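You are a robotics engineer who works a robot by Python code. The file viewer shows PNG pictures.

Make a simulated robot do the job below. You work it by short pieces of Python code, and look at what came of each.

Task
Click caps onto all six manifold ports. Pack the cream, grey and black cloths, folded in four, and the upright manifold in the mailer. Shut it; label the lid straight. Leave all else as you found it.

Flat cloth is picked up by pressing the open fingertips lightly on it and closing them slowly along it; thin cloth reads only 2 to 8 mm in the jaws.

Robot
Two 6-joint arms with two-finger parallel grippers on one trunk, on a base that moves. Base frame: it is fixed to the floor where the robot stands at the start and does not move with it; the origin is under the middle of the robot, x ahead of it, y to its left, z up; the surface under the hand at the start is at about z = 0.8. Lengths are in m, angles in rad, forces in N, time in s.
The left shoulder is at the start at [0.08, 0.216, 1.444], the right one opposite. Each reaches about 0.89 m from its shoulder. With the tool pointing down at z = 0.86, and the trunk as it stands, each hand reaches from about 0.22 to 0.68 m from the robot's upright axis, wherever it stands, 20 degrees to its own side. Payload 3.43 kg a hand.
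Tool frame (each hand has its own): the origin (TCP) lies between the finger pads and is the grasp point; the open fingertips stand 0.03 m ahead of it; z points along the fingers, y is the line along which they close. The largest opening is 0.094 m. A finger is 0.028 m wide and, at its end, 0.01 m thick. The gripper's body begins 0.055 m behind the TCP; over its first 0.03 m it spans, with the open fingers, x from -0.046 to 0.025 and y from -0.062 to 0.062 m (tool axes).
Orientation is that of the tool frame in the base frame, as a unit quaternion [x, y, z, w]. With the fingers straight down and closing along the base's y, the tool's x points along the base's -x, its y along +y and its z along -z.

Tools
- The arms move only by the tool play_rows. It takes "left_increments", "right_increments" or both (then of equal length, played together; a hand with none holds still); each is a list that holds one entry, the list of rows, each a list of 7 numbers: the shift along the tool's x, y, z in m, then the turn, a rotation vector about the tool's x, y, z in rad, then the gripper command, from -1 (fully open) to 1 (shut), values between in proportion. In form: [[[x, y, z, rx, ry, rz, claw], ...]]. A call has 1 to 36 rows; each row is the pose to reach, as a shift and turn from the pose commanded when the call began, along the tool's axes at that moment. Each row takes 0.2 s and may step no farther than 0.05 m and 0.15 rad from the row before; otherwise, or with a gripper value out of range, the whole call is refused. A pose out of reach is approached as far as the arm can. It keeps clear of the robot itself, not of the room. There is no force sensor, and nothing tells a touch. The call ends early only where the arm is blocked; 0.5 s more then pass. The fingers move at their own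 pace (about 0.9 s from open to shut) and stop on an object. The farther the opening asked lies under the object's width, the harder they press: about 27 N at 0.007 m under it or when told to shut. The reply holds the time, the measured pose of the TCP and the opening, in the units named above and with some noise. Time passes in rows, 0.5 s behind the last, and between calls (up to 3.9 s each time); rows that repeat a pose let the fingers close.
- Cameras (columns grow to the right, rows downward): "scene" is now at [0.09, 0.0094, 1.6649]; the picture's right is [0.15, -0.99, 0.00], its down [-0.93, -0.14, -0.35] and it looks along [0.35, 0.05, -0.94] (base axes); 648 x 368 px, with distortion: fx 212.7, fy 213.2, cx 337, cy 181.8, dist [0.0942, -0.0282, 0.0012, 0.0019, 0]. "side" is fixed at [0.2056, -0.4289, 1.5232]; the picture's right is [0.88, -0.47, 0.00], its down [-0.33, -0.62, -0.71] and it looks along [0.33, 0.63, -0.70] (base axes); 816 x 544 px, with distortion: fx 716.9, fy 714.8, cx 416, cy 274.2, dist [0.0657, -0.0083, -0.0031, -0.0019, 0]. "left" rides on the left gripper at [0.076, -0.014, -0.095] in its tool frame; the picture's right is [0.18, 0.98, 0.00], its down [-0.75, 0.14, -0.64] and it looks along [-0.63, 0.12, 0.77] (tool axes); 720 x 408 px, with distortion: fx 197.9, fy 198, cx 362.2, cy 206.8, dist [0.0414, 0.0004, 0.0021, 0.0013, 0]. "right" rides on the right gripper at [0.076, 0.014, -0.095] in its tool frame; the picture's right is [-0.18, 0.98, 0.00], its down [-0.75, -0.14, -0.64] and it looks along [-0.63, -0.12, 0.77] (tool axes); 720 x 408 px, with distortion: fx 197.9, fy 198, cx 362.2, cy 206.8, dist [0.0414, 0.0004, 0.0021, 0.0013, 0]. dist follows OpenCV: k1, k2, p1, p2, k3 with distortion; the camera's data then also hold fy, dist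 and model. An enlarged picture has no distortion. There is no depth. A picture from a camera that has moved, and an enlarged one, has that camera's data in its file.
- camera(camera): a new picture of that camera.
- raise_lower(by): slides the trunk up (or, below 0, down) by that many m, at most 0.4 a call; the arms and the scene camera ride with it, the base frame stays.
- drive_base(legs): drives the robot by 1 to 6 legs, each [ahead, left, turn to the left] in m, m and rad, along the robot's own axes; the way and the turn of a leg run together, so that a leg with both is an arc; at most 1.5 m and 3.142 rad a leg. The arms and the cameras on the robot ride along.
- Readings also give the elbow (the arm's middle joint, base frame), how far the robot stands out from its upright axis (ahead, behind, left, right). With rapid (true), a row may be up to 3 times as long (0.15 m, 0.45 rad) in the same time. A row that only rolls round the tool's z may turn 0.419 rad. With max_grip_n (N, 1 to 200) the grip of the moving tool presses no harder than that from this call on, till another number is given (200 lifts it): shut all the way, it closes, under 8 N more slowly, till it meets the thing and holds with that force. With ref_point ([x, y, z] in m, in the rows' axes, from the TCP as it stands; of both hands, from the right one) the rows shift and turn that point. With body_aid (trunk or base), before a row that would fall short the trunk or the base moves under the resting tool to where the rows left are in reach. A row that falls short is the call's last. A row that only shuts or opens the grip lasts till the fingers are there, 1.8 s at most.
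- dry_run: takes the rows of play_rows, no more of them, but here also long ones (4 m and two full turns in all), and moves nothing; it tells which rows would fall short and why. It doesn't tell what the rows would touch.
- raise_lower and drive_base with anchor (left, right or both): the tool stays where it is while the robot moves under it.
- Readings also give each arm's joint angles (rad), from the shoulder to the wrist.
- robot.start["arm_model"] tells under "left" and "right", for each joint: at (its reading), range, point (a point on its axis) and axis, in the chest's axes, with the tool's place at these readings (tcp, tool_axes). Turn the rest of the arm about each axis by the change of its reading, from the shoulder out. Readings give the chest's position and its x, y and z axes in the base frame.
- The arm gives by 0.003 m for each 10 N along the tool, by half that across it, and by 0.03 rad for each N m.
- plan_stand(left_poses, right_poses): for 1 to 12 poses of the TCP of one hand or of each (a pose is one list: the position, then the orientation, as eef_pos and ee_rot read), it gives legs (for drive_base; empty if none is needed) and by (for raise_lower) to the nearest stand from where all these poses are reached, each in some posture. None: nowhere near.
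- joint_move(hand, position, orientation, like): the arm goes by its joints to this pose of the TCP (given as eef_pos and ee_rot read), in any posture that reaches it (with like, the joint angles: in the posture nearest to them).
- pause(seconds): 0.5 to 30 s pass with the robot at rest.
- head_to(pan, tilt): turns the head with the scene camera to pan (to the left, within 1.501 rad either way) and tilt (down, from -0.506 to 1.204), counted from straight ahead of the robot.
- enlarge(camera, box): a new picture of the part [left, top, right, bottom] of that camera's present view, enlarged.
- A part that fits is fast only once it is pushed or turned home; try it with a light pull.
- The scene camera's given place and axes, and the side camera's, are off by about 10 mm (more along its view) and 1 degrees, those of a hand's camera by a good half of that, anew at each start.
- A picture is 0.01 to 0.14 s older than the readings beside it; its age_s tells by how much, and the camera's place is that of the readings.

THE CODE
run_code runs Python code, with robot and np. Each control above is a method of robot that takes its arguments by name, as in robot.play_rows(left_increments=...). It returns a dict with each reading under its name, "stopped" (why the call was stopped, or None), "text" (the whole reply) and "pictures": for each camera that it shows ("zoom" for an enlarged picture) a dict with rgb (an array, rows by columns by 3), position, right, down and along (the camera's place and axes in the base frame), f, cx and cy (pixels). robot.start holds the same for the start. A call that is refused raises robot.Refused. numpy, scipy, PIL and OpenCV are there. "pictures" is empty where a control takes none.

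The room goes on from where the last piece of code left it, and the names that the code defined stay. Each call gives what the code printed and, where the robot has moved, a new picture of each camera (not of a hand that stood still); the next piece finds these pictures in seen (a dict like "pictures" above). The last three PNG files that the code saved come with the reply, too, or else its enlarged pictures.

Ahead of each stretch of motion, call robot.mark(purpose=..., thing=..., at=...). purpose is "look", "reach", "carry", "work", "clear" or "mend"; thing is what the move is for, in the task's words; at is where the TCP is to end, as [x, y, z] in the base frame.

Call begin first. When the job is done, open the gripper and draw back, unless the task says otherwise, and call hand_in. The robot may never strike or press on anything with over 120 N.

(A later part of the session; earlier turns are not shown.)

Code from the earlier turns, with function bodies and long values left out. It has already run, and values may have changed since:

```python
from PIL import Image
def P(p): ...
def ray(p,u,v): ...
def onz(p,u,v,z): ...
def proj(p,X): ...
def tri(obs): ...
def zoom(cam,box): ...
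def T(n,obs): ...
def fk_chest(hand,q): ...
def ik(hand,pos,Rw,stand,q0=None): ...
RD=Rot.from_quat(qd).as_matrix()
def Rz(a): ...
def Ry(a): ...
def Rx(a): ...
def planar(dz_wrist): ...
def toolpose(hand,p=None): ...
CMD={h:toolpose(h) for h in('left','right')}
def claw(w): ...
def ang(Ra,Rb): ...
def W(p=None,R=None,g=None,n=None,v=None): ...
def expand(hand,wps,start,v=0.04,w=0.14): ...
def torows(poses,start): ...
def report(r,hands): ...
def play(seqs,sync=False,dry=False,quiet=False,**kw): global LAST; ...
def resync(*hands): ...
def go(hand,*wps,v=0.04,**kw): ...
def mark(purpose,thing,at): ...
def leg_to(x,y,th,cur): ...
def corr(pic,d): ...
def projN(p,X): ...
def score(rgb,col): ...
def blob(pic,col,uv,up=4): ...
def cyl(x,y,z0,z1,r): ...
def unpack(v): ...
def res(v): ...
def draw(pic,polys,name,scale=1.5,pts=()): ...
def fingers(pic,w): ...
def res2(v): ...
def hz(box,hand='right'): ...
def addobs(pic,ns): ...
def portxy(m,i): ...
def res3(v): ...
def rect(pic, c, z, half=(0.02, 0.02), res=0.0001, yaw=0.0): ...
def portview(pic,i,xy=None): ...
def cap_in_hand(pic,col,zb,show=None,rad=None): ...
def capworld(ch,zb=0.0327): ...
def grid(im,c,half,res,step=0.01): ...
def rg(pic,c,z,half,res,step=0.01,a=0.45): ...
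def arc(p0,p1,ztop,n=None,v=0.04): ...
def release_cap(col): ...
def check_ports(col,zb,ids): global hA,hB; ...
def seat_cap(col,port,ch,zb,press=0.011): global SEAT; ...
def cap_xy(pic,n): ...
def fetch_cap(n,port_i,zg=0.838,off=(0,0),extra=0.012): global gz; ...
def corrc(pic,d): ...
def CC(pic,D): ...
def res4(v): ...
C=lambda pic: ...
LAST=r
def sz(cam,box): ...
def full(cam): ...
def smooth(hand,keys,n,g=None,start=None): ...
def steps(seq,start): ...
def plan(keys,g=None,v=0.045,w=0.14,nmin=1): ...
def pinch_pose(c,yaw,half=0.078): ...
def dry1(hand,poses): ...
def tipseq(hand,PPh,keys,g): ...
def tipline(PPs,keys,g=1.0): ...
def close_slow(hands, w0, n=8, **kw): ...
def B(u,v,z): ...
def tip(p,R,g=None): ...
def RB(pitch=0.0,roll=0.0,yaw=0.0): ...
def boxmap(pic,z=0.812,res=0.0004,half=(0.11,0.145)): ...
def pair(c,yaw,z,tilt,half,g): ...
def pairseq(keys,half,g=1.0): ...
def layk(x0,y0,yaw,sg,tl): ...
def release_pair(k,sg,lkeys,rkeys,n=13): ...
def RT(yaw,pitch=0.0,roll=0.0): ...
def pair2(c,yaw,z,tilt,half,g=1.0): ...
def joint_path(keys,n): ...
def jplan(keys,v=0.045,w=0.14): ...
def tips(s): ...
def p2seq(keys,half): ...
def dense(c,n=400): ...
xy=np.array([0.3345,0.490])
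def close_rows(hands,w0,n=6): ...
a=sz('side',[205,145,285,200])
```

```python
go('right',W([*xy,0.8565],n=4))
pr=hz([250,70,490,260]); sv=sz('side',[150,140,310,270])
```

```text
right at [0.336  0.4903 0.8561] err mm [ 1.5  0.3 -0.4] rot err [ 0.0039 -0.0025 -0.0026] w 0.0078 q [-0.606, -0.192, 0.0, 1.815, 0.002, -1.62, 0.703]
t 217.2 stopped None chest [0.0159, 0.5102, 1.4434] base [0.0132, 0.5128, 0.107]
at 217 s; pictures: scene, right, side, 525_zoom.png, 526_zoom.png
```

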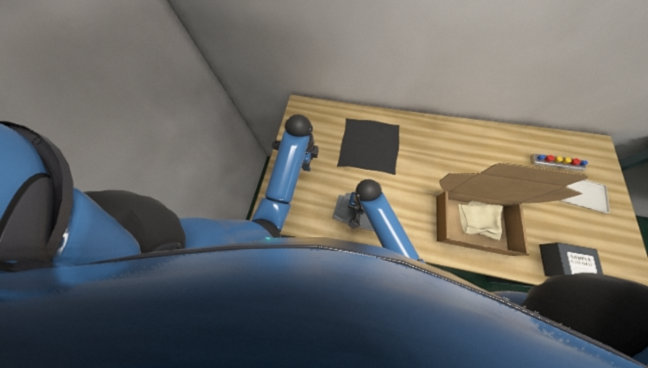

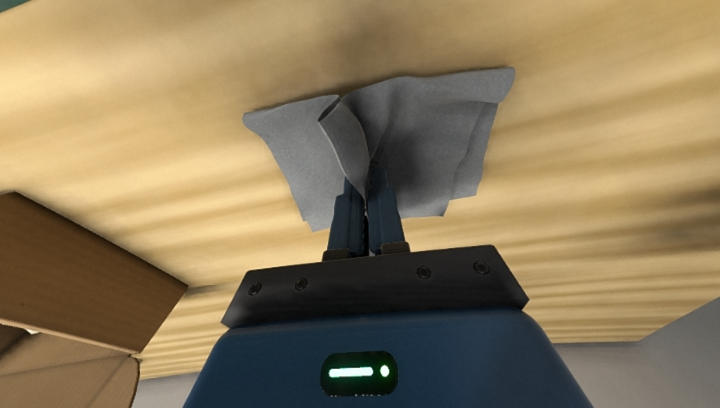

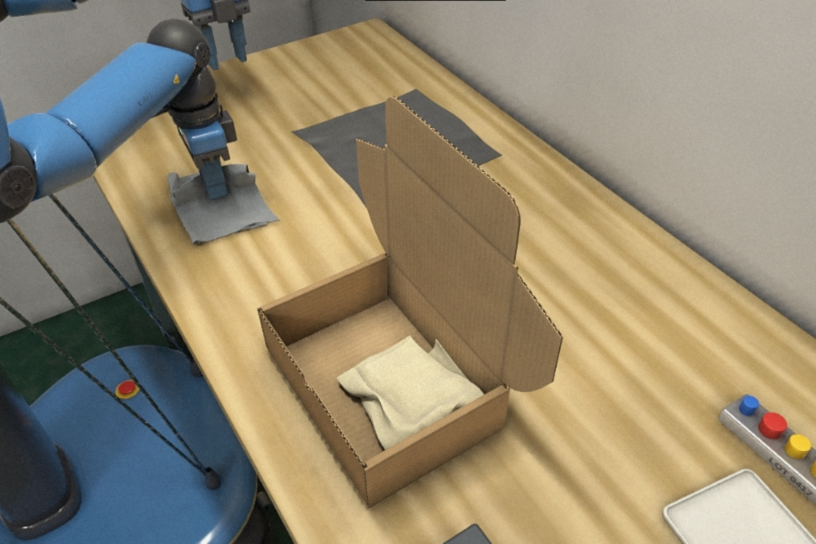

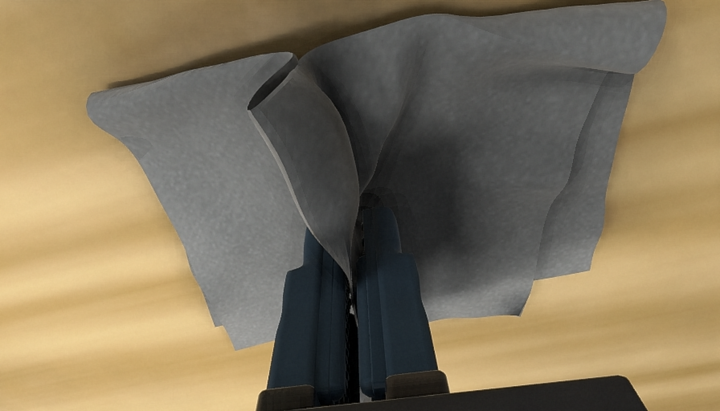

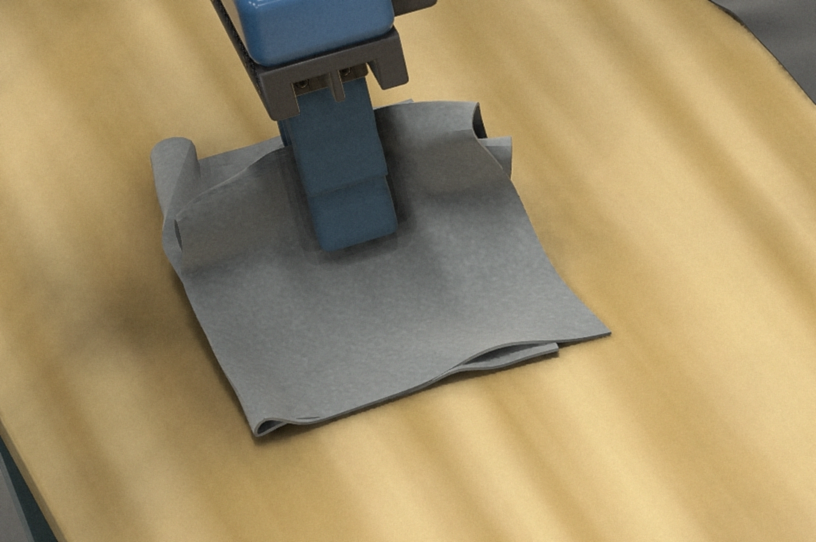

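```python
go('right',W([*xy,0.895],n=3))
a=sz('side',[150,110,310,270])
if LAST['right_gripper_width']>0.005:
    go('right',W([0.34,0.487,0.93],n=2),W([0.36,0.47,0.965],RB(0.05),n=2))
    pr=hz([230,20,510,260]); sv=sz('side',[150,80,330,260])
```

```text
right at [0.3363 0.4902 0.8951] err mm [1.8 0.2 0.1] rot err [ 0.0038 -0.0023 -0.0027] w 0.0078 q [-0.604, -0.19, 0.0, 1.937, 0.002, -1.742, 0.702]
t 218.2 stopped None chest [0.0159, 0.5102, 1.4434] base [0.0132, 0.5128, 0.107]
right at [0.3613 0.4699 0.965 ] err mm [ 1.3 -0.1 -0. ] rot err [-0.0021 -0.002  -0.0064] w 0.0078 q [-0.517, -0.159, 0.0, 2.129, -0.03, -1.927, 0.517]
t 219.5 stopped None chest [0.0159, 0.5101, 1.4434] base [0.0132, 0.5128, 0.107]
at 220 s; pictures: scene, right, side, 530_zoom.png, 533_zoom.png, 534_zoom.png
```

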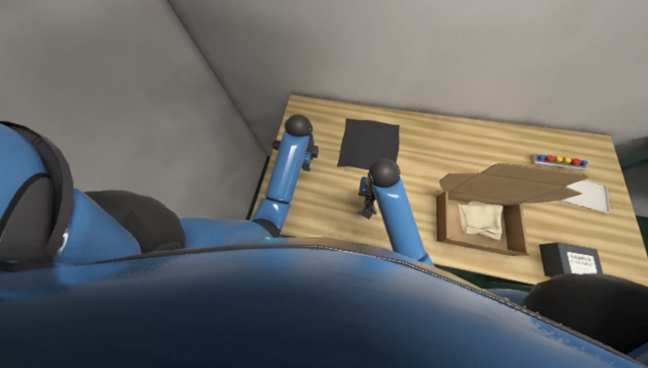

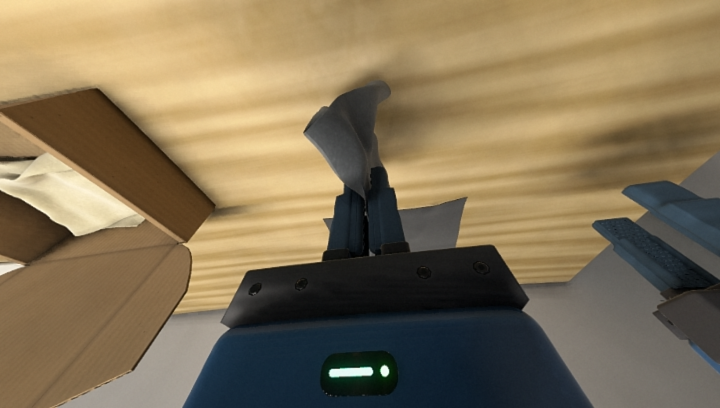

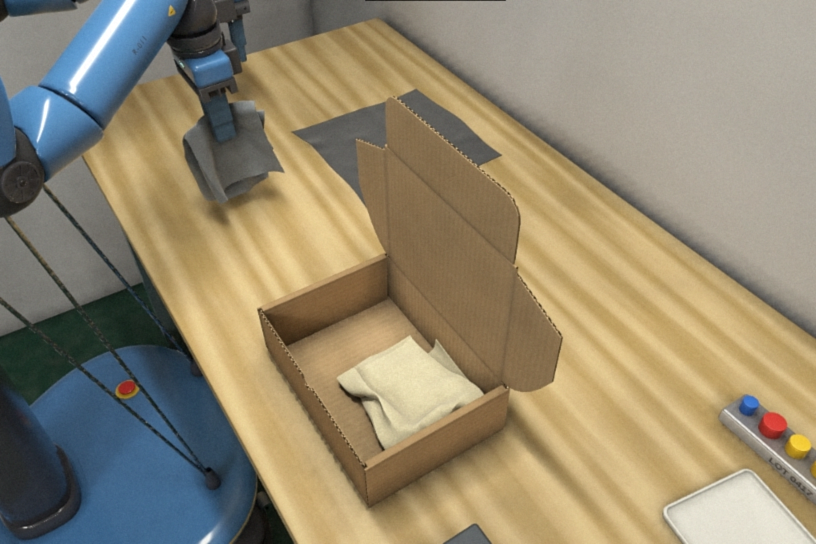

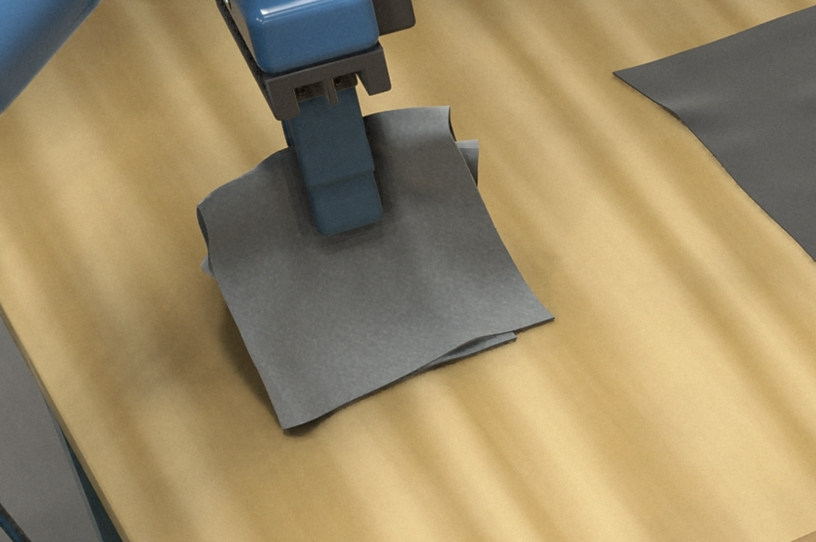

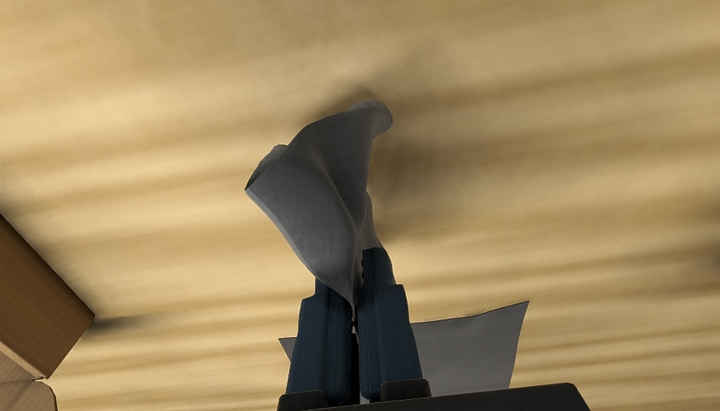

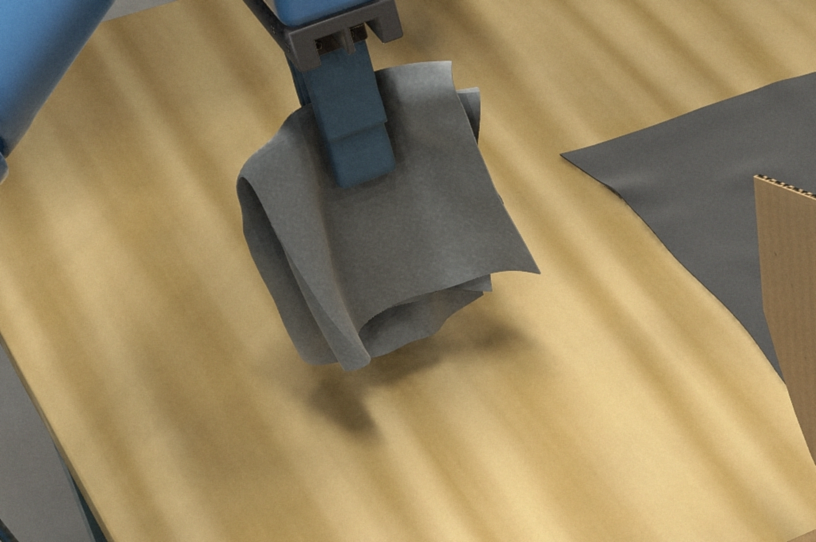

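```python
keys=[tip([0.385,0.36,0.99],RB(0.2)),tip(B(-0.005,0.15,1.003),RB(0.26)),tip(B(0.008,0.02,0.99),RB(0.22,-0.1)),tip(B(0.013,-0.06,0.965),RB(0.15,-0.08)),tip(B(0.014,-0.075,0.942),RB(0.12,-0.03))]
sq=plan(dict(right=keys),v=0.036)
layg=[tip(B(0.014,v,z),RB(0.1,rl),1) for v,z,rl in((-0.07,0.932,-0.03),(-0.054,0.919,-0.05),(-0.035,0.905,-0.08),(-0.017,0.888,-0.11),(0.0,0.869,-0.14),(0.015,0.851,-0.17),(0.028,0.838,-0.2),(0.038,0.831,-0.22),(0.043,0.829,-0.22))]
if 'every row' in play(dict(right=sq['right']+layg),dry=True)['text']:
    mark('carry','grey cloth',layg[-1][0]); play(sq)
    a=sz('scene',[430,175,540,260])
    if LAST['right_gripper_width']>0.005: play(dict(right=layg))
    pr=hz([100,20,480,260]); sv=sz('side',[250,250,520,480])
```

```text
dry 26 every row is in reach
right at [ 0.4246 -0.0133  0.9713] err mm [-0.2  0.1 -0.5] rot err [-0.0001  0.004  -0.0008] w 0.0078 q [0.937, 0.211, 0.0, 1.721, 0.079, -1.838, -0.908]
t 224.6 stopped None chest [0.0158, 0.5102, 1.4434] base [0.0132, 0.5128, 0.107]
right at [0.4139 0.1095 0.858 ] err mm [ 0.2 -0.3 -0.1] rot err [ 0.0024  0.0026 -0.0025] w 0.0076 q [0.609, -0.12, 0.0, 1.737, -0.124, -1.412, -0.606]
t 227.1 stopped None chest [0.0157, 0.5102, 1.4434] base [0.0132, 0.5128, 0.107]
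at 227 s; pictures: scene, right, side, 539_zoom.png, 542_zoom.png, 543_zoom.png
```

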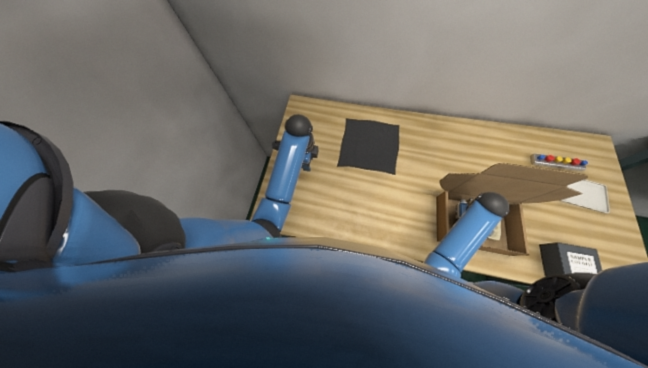

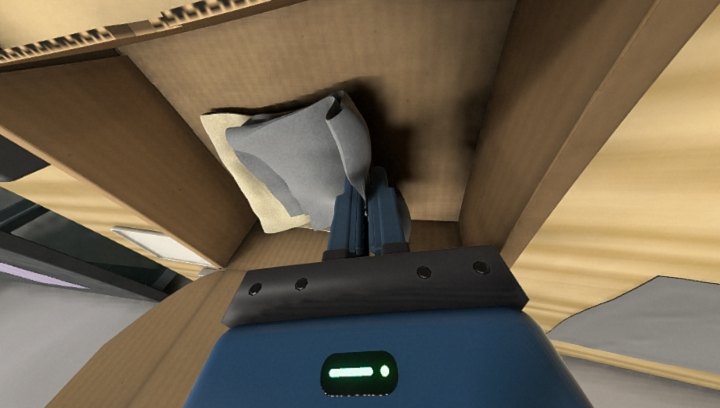

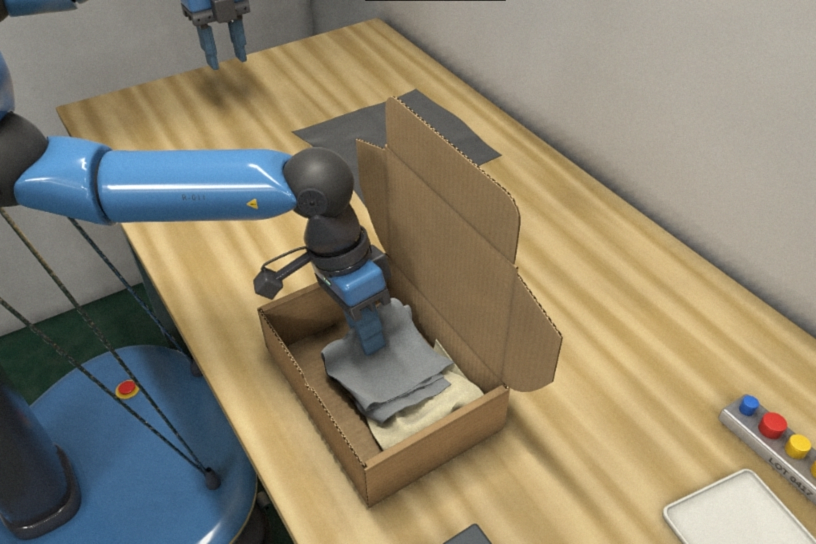

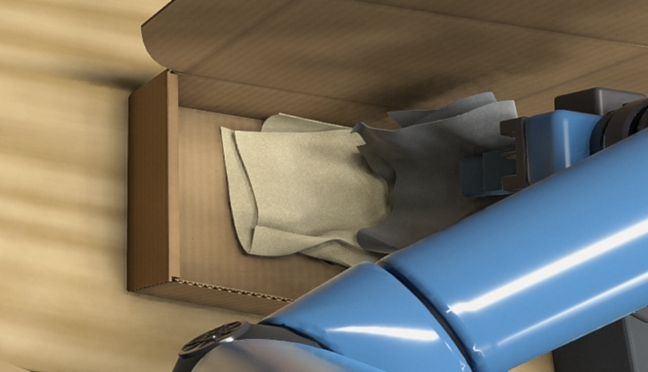

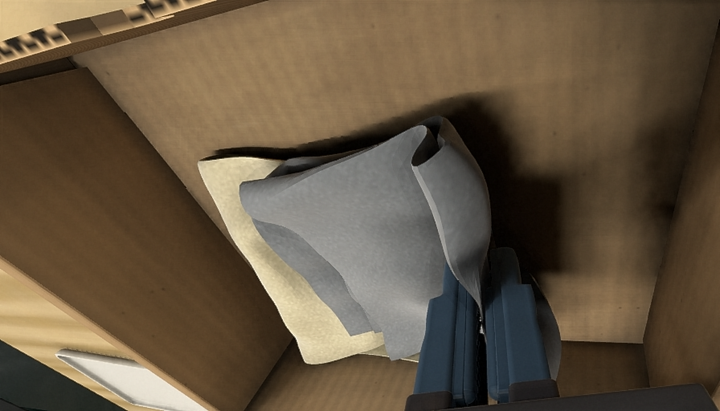

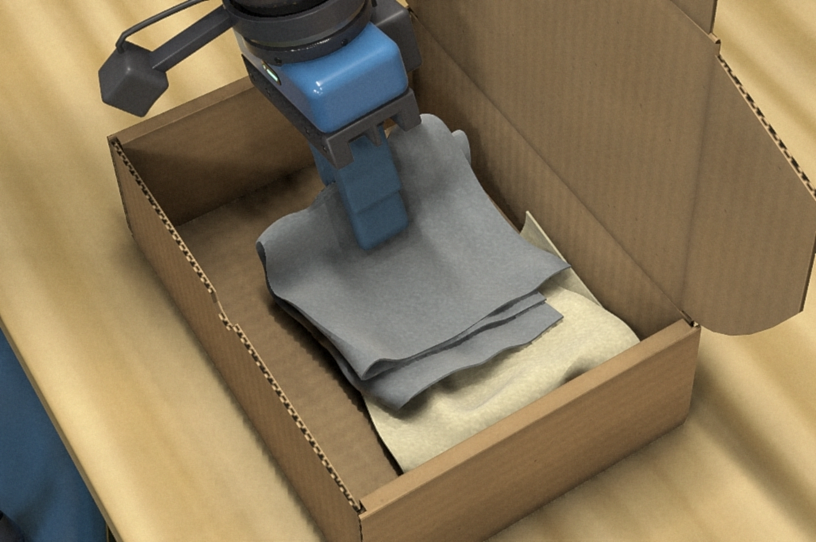

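```python
mark('clear','grey cloth',B(-0.01,0.12,0.96))
sq=[tip(B(0.014,0.046,0.831),RB(0.1,-0.32),1),tip(B(0.014,0.049,0.834),RB(0.1,-0.42),1),tip(B(0.014,0.049,0.834),RB(0.1,-0.42),claw(0.024))]
sq+=[tip(B(u,v,z),RB(0.1,rl),claw(0.024)) for u,v,z,rl in((0.014,0.06,0.842,-0.42),(0.014,0.073,0.852,-0.42),(0.012,0.082,0.872,-0.38),(0.004,0.09,0.905,-0.28),(-0.006,0.10,0.93,-0.16))]
if 'every row' in play(dict(right=sq),dry=True)['text']:
    play(dict(right=sq))
    pr=hz([60,10,460,260]); sv=sz('side',[250,250,520,480])
    Image.fromarray(np.hstack([boxmap(sv,0.822),boxmap(pr,0.822)])).save('a.png'); Image.fromarray(sv['rgb']).save('b.png'); Image.fromarray(pr['rgb']).save('c.png')
```

```text
dry 8 every row is in reach
right at [0.3889 0.1627 0.9593] err mm [ 0.4 -0.1 -0.1] rot err [-0.001  -0.0006 -0.0024] w 0.0235 q [0.518, -0.208, 0.0, 2.143, -0.093, -1.768, -0.545]
t 229.6 stopped None chest [0.0157, 0.5101, 1.4434] base [0.0131, 0.5128, 0.107]
at 230 s; pictures: scene, right, side, a.png, b.png, c.png
```

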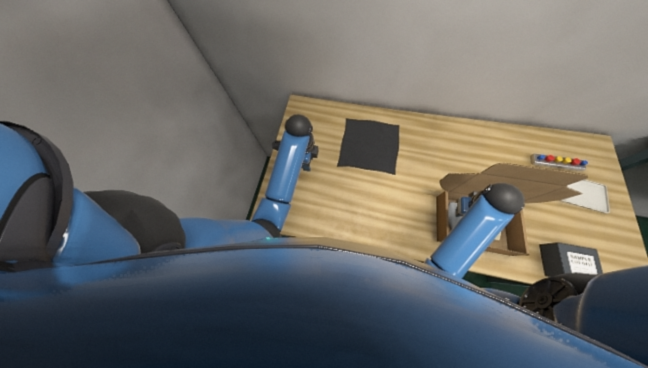

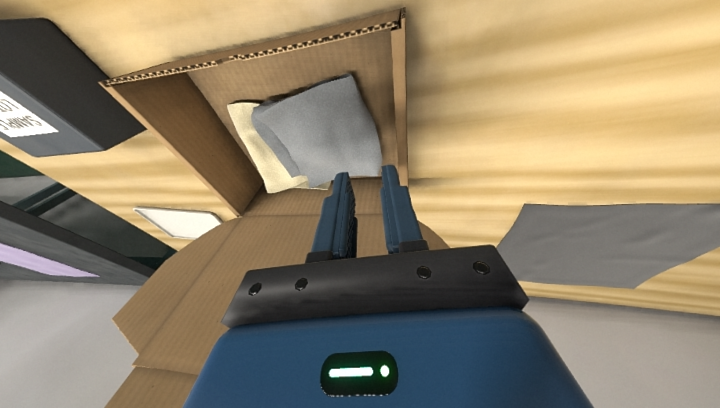

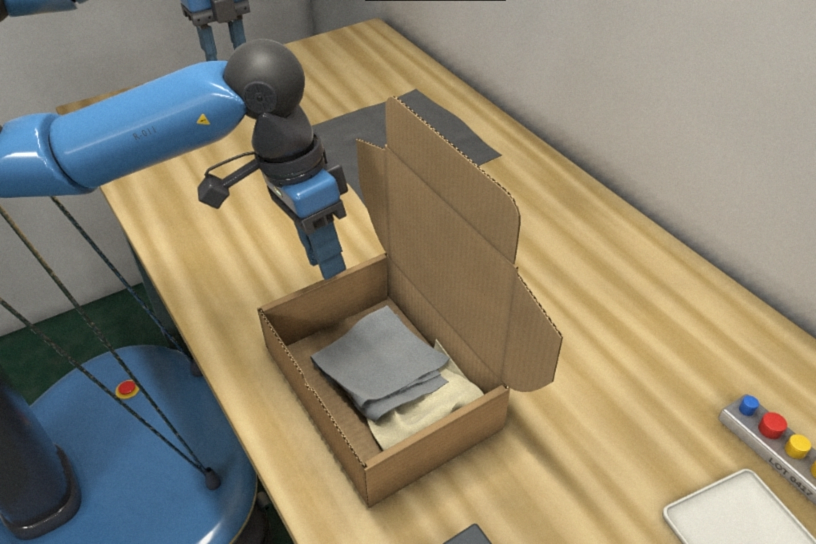

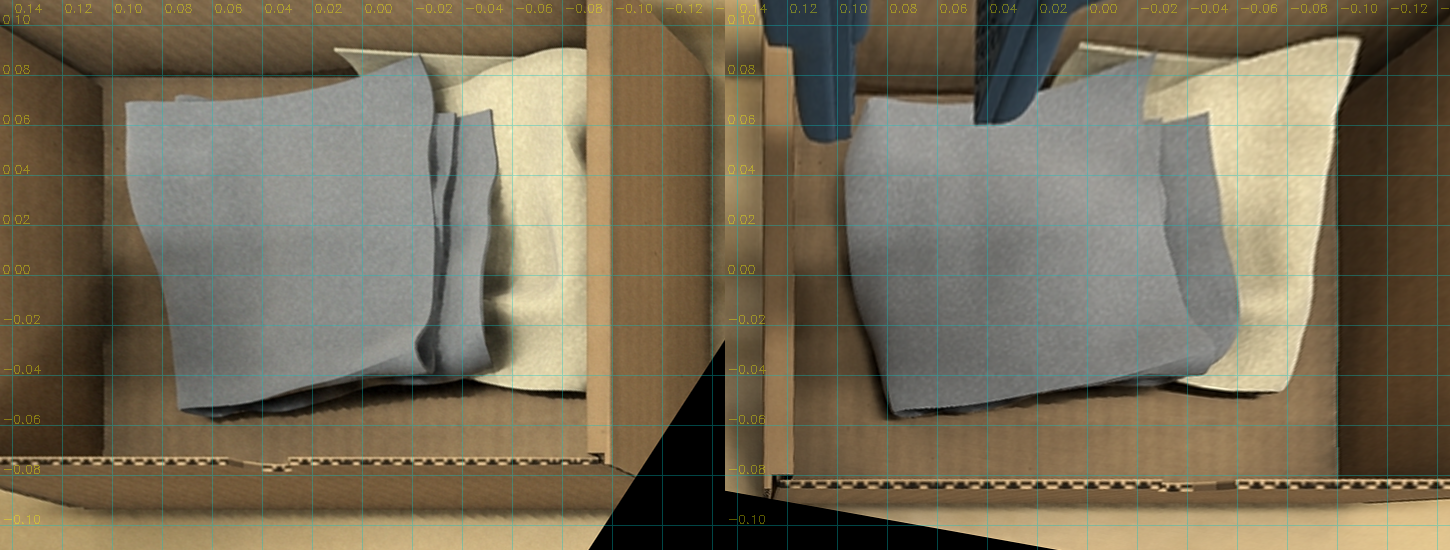

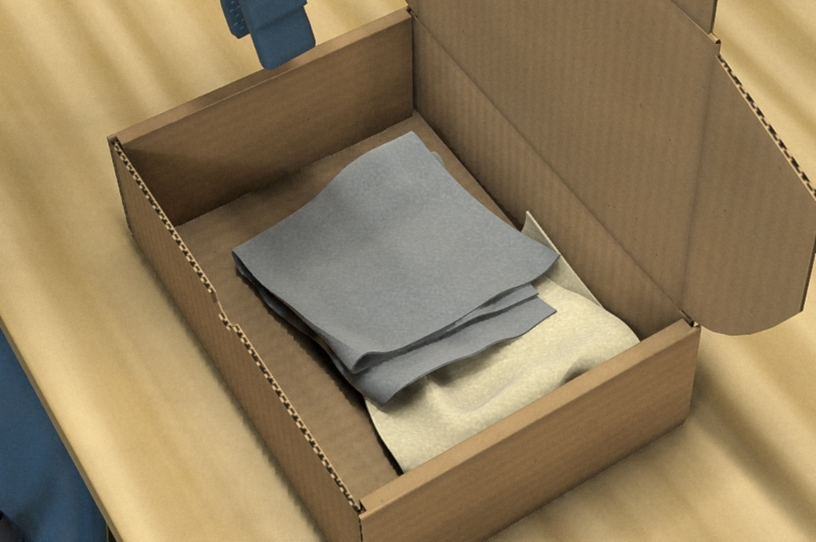

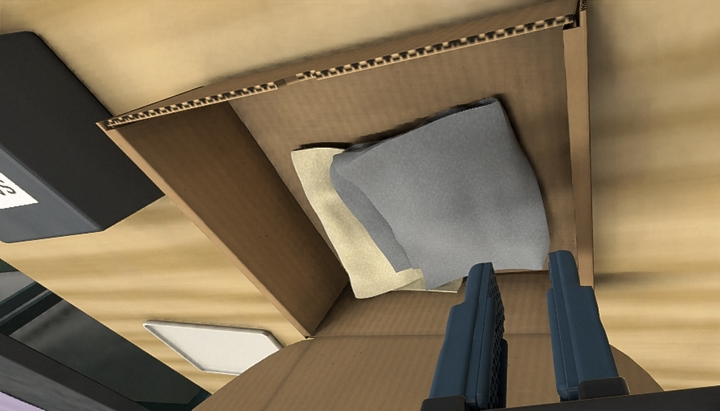

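```python
from PIL import Image
a=robot.camera(camera='scene')['pictures']['scene']; b=robot.camera(camera='side')['pictures']['side']
Image.fromarray(a['rgb']).resize((1296,736),Image.LANCZOS).save('a.png'); Image.fromarray(b['rgb']).resize((1224,816),Image.LANCZOS).save('b.png')
c=robot.camera(camera='right')['pictures']['right']; Image.fromarray(c['rgb']).resize((1440,816),Image.LANCZOS).save('c.png')
```

```text
at 230 s; pictures: a.png, b.png, c.png
```

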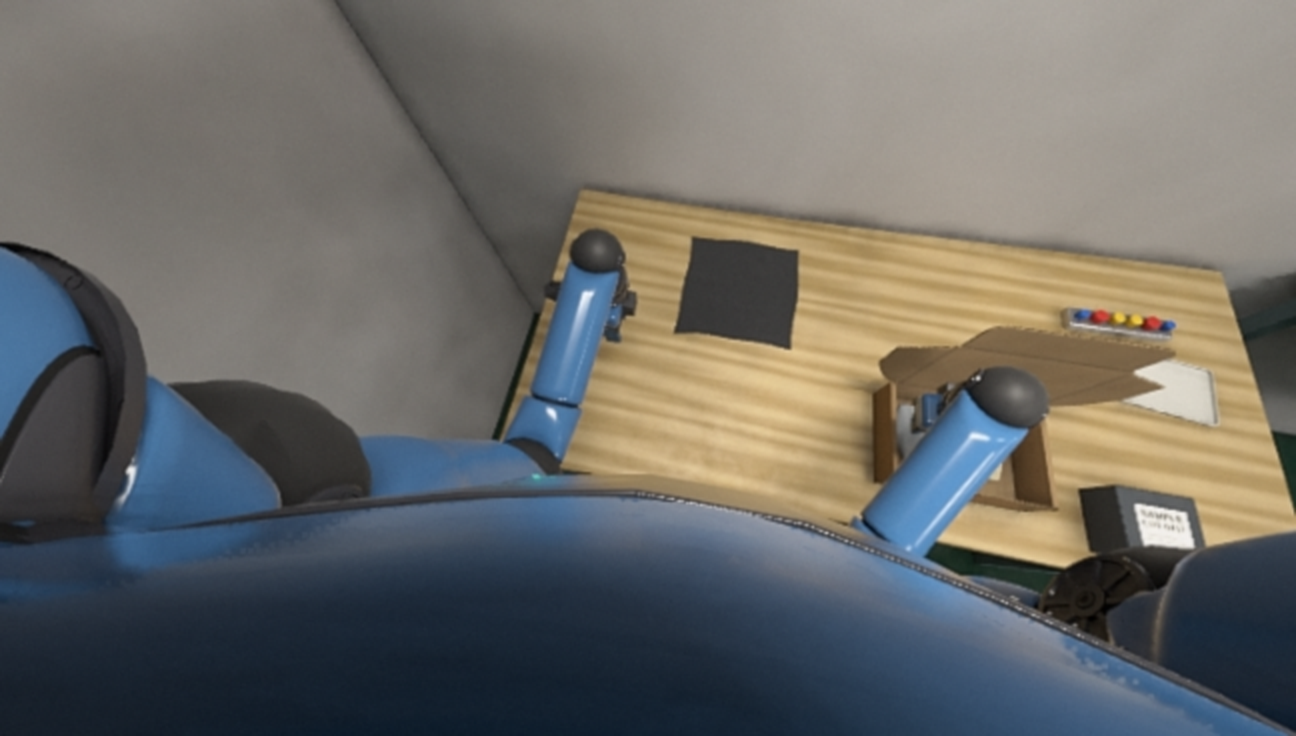

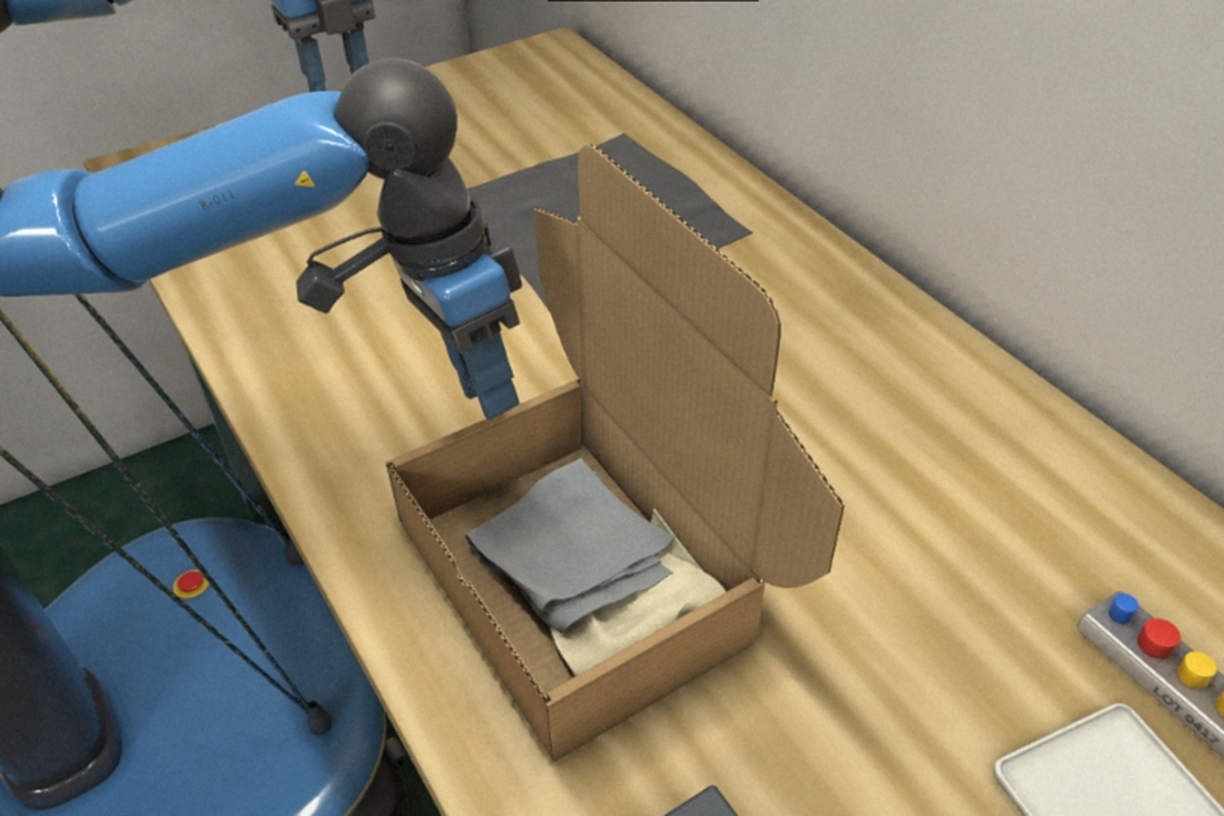

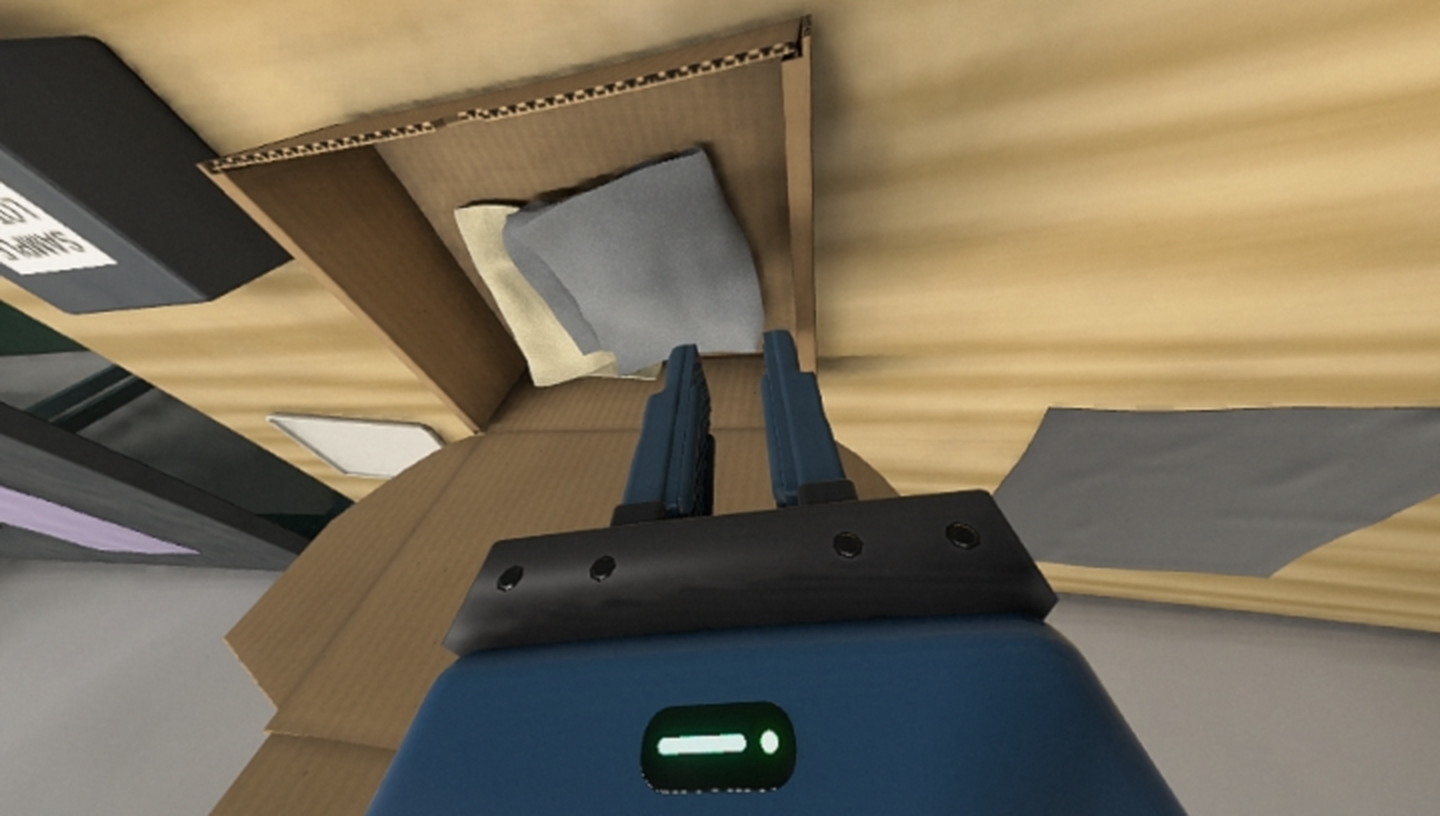

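```python
zs=sz('scene',[320,105,420,190]); 
im1=rg(C(zs),(0.655,0.515),0.802,(0.17,0.17),0.0005,0.02,0.35)
zl=full('left'); im2=rg(C(zl),(0.655,0.515),0.802,(0.17,0.17),0.0005,0.02,0.35)
Image.fromarray(np.hstack([im1,im2])).save('a.png')
bx,by,th=LAST['robot x, y, heading']
for cz in (1.38,1.36,1.35,1.34):
    pp=pair2((0.660,0.515),0.11,0.799,0,0.10)
    print(cz,[ (h,)+tuple(np.round(x,3) for x in ik(h,pp[h][0],pp[h][1],(bx,by,th,cz),q0=LAST[h+'_joint angles'])[:2]) for h in pp])
```

```text
1.38 [('left', array([-0.313,  0.939,  0.   ,  0.218,  0.   , -1.152, -1.255]), np.float64(0.002)), ('right', array([-0.086,  0.691,  0.   ,  0.709,  0.   , -1.4  ,  1.654]), np.float64(0.0))]
1.36 [('left', array([-0.313,  0.823,  0.   ,  0.522,  0.   , -1.346, -1.255]), np.float64(0.0)), ('right', array([-0.086,  0.665,  0.   ,  0.82 ,  0.   , -1.485,  1.654]), np.float64(0.0))]
1.35 [('left', array([-0.313,  0.798,  0.   ,  0.603,  0.   , -1.402, -1.255]), np.float64(0.0)), ('right', array([-0.086,  0.657,  0.   ,  0.867,  0.   , -1.524,  1.654]), np.float64(0.0))]
1.34 [('left', array([-0.313,  0.781,  0.   ,  0.669,  0.   , -1.451, -1.255]), np.float64(0.0)), ('right', array([-0.086,  0.651,  0.   ,  0.91 ,  0.   , -1.561,  1.654]), np.float64(0.0))]
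at 230 s; pictures: a.png
```

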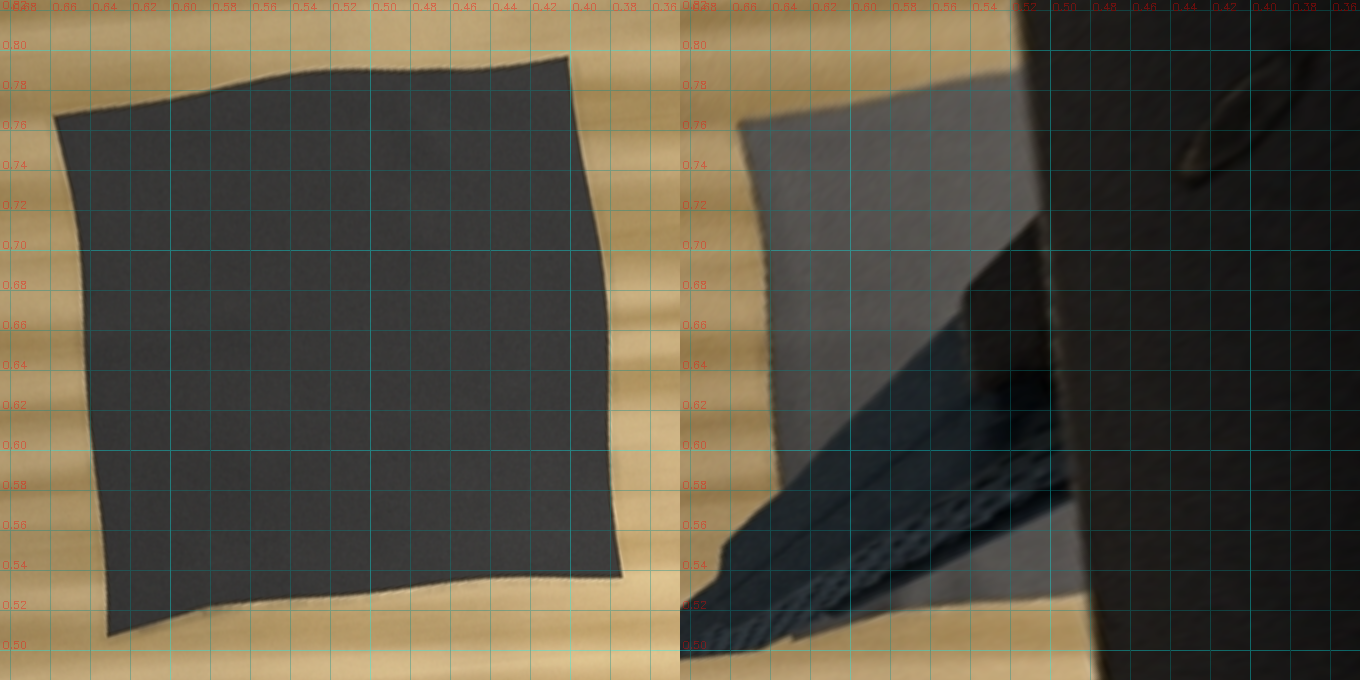

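```python
CB=(0.659,0.512); YB=0.112
pp=pair2(CB,YB,0.912,0,0.10)
Rm=Rz(-0.35)@RD
sq=plan({'right':[((0.385,0.29,0.955),Rm),((0.45,0.395,0.955),Rz(-0.8)@RD),pp['right'][:2]],'left':[pp['left'][:2]]},g={'right':claw(0.04),'left':claw(0.04)},v=0.045)
r=play(sq,dry=True)
if 'every row is in reach' in r['text']:
    mark('reach','black cloth',pp['right'][0]-[0,0,0.113])
    play(sq)
    r=robot.raise_lower(by=-0.093); LAST=r; print(r['text'])
    for h in ('left','right'): CMD[h]=(CMD[h][0]+[0,0,r['chest position'][2]-1.4434],CMD[h][1])
    print(CMD, toolpose('left'),toolpose('right'))
```

```text
dry 15 every row is in reach
right at [0.6718 0.4119 0.941 ] err mm [ 1.7 -0.7 -1. ] rot err [-0.0029  0.0034 -0.0067] w 0.0403 q [-0.093, 0.644, 0.0, 0.949, -0.003, -1.597, 1.658]
left at [0.6492 0.6115 0.9416] err mm [ 1.4  0.1 -0.4] rot err [0.0029 0.0068 0.0018] w 0.0397 q [-0.307, 0.754, 0.0, 0.75, 0.0, -1.513, -1.25]
t 233.8 stopped None chest [0.0161, 0.5101, 1.4434] base [0.0132, 0.5128, 0.107]
t: 235.4
left_eef_pos: [0.6502, 0.6123, 0.8492]
left_ee_rot: [0.665, 0.747, -0.001, -0.003]
left_gripper_width: 0.0397
left_joint angles: [-0.307, 0.756, 0.0, 0.75, 0.0, -1.513, -1.25]
left_elbow: [0.343, 0.676, 1.112]
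right_eef_pos: [0.6719, 0.4114, 0.8478]
right_ee_rot: [0.669, 0.743, -0.002, 0.0]
right_gripper_width: 0.0403
right_joint angles: [-0.093, 0.646, 0.0, 0.948, -0.003, -1.597, 1.658]
right_elbow: [0.36, 0.351, 1.083]
trunk travel left (down, up): [-0.682, 0.158]
robot x, y, heading: [0.0132, 0.5128, 0.107]
stands out: [0.69, 0.4, 0.34, 0.35]
chest position: [0.0158, 0.5101, 1.3496]
chest axes: [[0.995, 0.1003, 0.0], [-0.1003, 0.995, 0.0], [0.0, 0.0, 1.0]]
head pan, tilt: [0.155, 1.211]
{'left': (array([0.6478, 0.6114, 0.8482]), array([[-0.1118,  0.9937,  0.    ],
       [ 0.9937,  0.1118,  0.    ],
       [ 0.    ,  0.    , -1.    ]])), 'right': (array([0.6702, 0.4126, 0.8482]), array([[-0.1118,  0.9937,  0.    ],
       [ 0.9937,  0.1118,  0.    ],
       [ 0.    ,  0.    , -1.    ]]))} (array([0.6496, 0.6116, 0.8488]), array([[-0.1136,  0.9935, -0.006 ],
       [ 0.9935,  0.1136,  0.0027],
       [ 0.0033, -0.0056, -1.    ]])) (array([0.6722, 0.4118, 0.8482]), array([[-0.1052,  0.9944, -0.0028],
       [ 0.9944,  0.1052, -0.0027],
       [-0.0024, -0.0031, -1.    ]]))
at 235 s; pictures: scene, right, left, side
```

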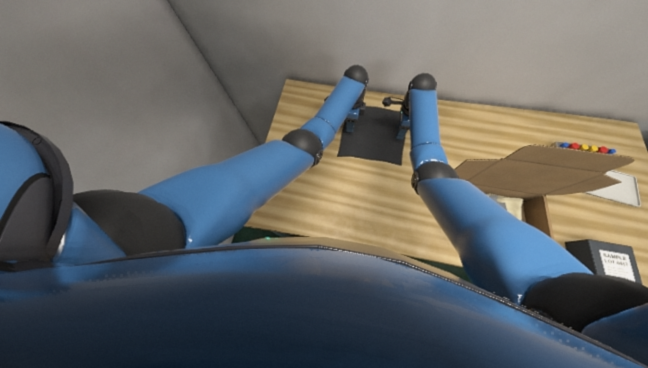

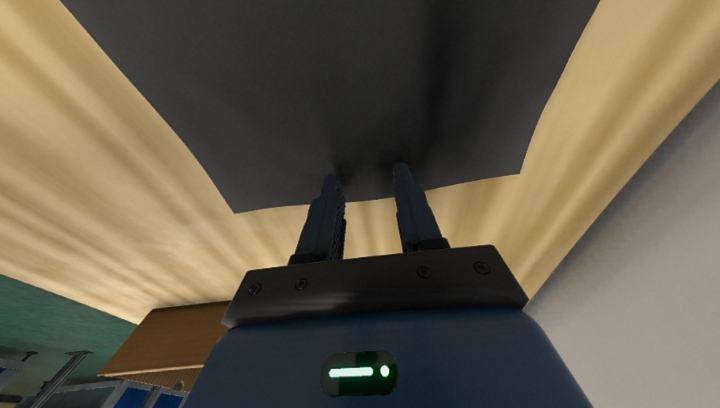

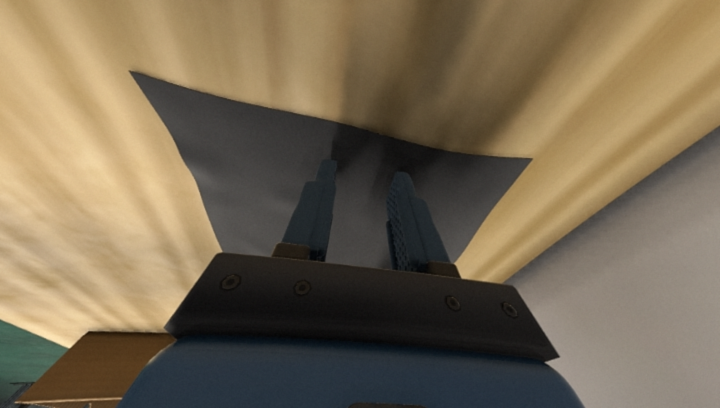

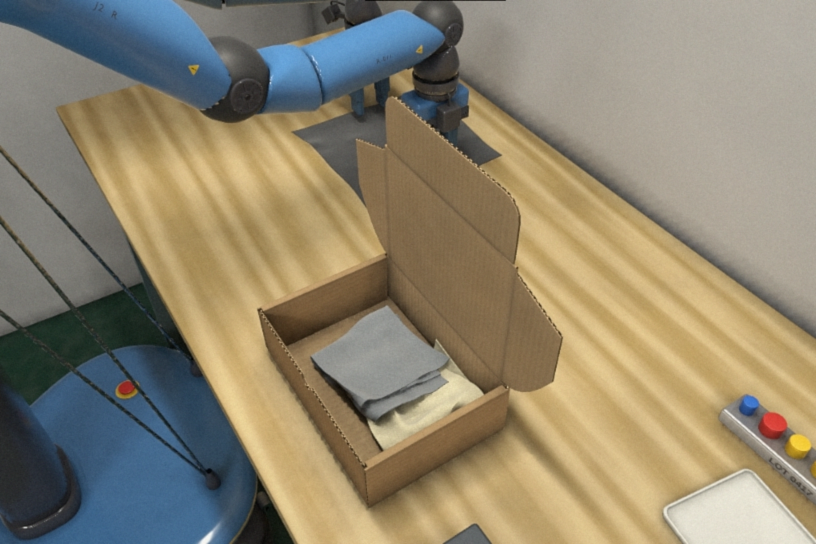

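```python
mark('reach','black cloth',[CMD['right'][0][0],CMD['right'][0][1],0.8293])
sq={h:[(np.r_[CMD[h][0][:2],z],CMD[h][1],claw(0.04)) for z in (0.839,0.832,0.8293)] for h in('left','right')}
play(sq)
```

```text
left at [0.649  0.6112 0.8312] err mm [ 1.2 -0.2  1.9] rot err [0.0032 0.0048 0.002 ] w 0.0397 q [-0.307, 0.78, 0.0, 0.648, -0.002, -1.433, -1.248]
right at [0.6718 0.412  0.8318] err mm [ 1.6 -0.6  2.5] rot err [-0.0041 -0.0005 -0.0073] w 0.0403 q [-0.094, 0.654, 0.0, 0.88, -0.005, -1.536, 1.66]
t 236.5 stopped None chest [0.0147, 0.5101, 1.3497] base [0.0131, 0.5128, 0.105]
at 236 s; pictures: scene, right, left, side
```

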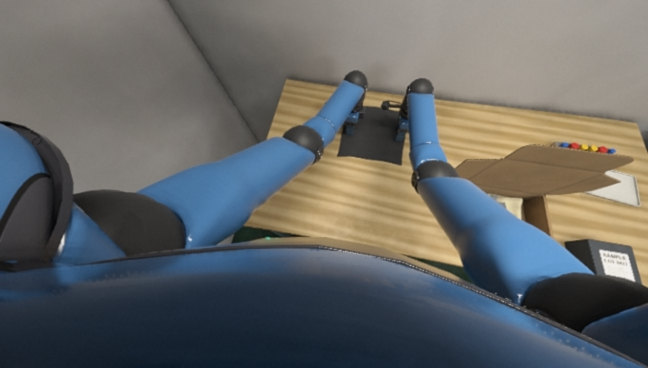

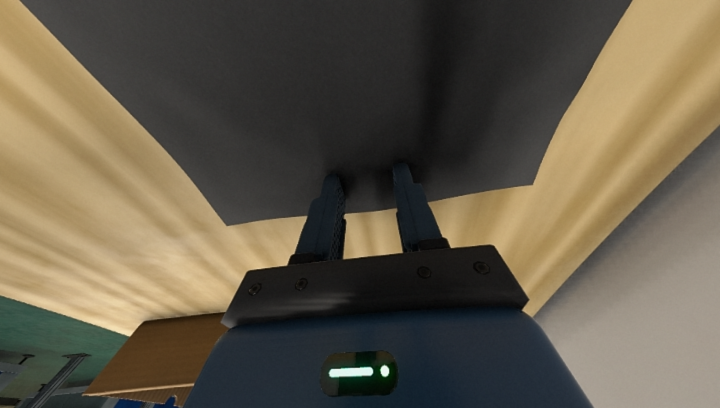

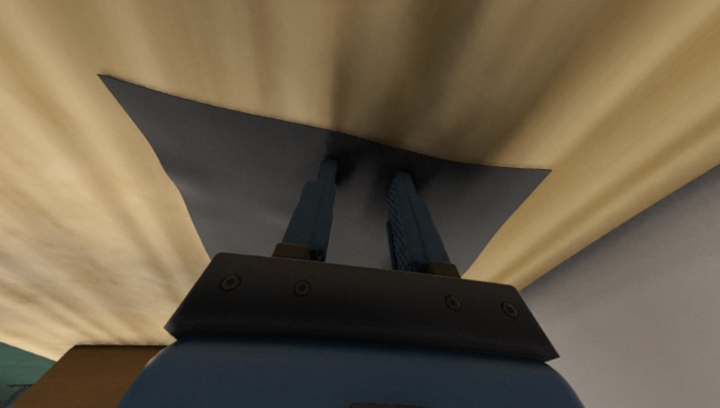

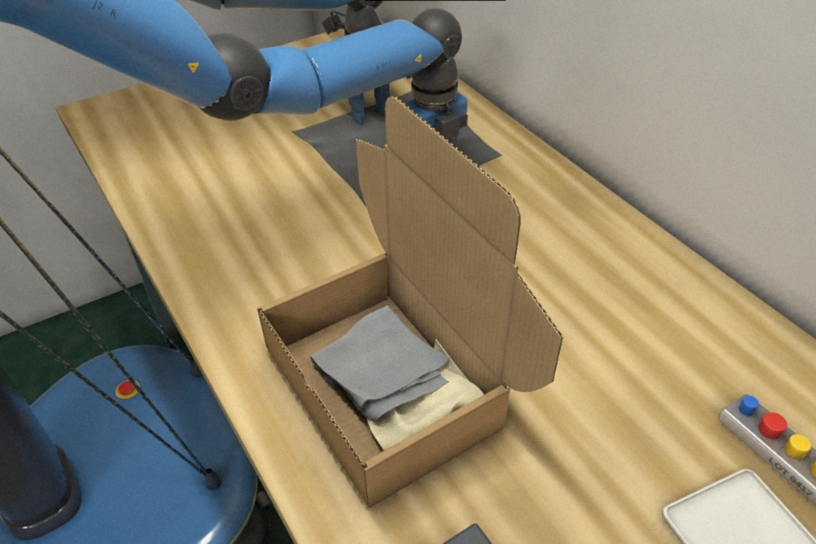

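```python
r=close_slow(['left','right'],0.04,8)
```

```text
left at [0.649  0.6106 0.831 ] err mm [ 1.2 -0.7  1.7] rot err [0.0055 0.0016 0.0019] w 0.0023 q [-0.309, 0.775, 0.0, 0.658, -0.005, -1.436, -1.246]
right at [0.6723 0.4124 0.8319] err mm [ 2.1 -0.2  2.6] rot err [-0.0024  0.0012  0.0004] w 0.0023 q [-0.093, 0.654, 0.0, 0.88, -0.002, -1.536, 1.653]
t 241.2 stopped None chest [0.0152, 0.5102, 1.3496] base [0.0132, 0.5128, 0.107]
at 241 s; pictures: scene, right, left, side
```

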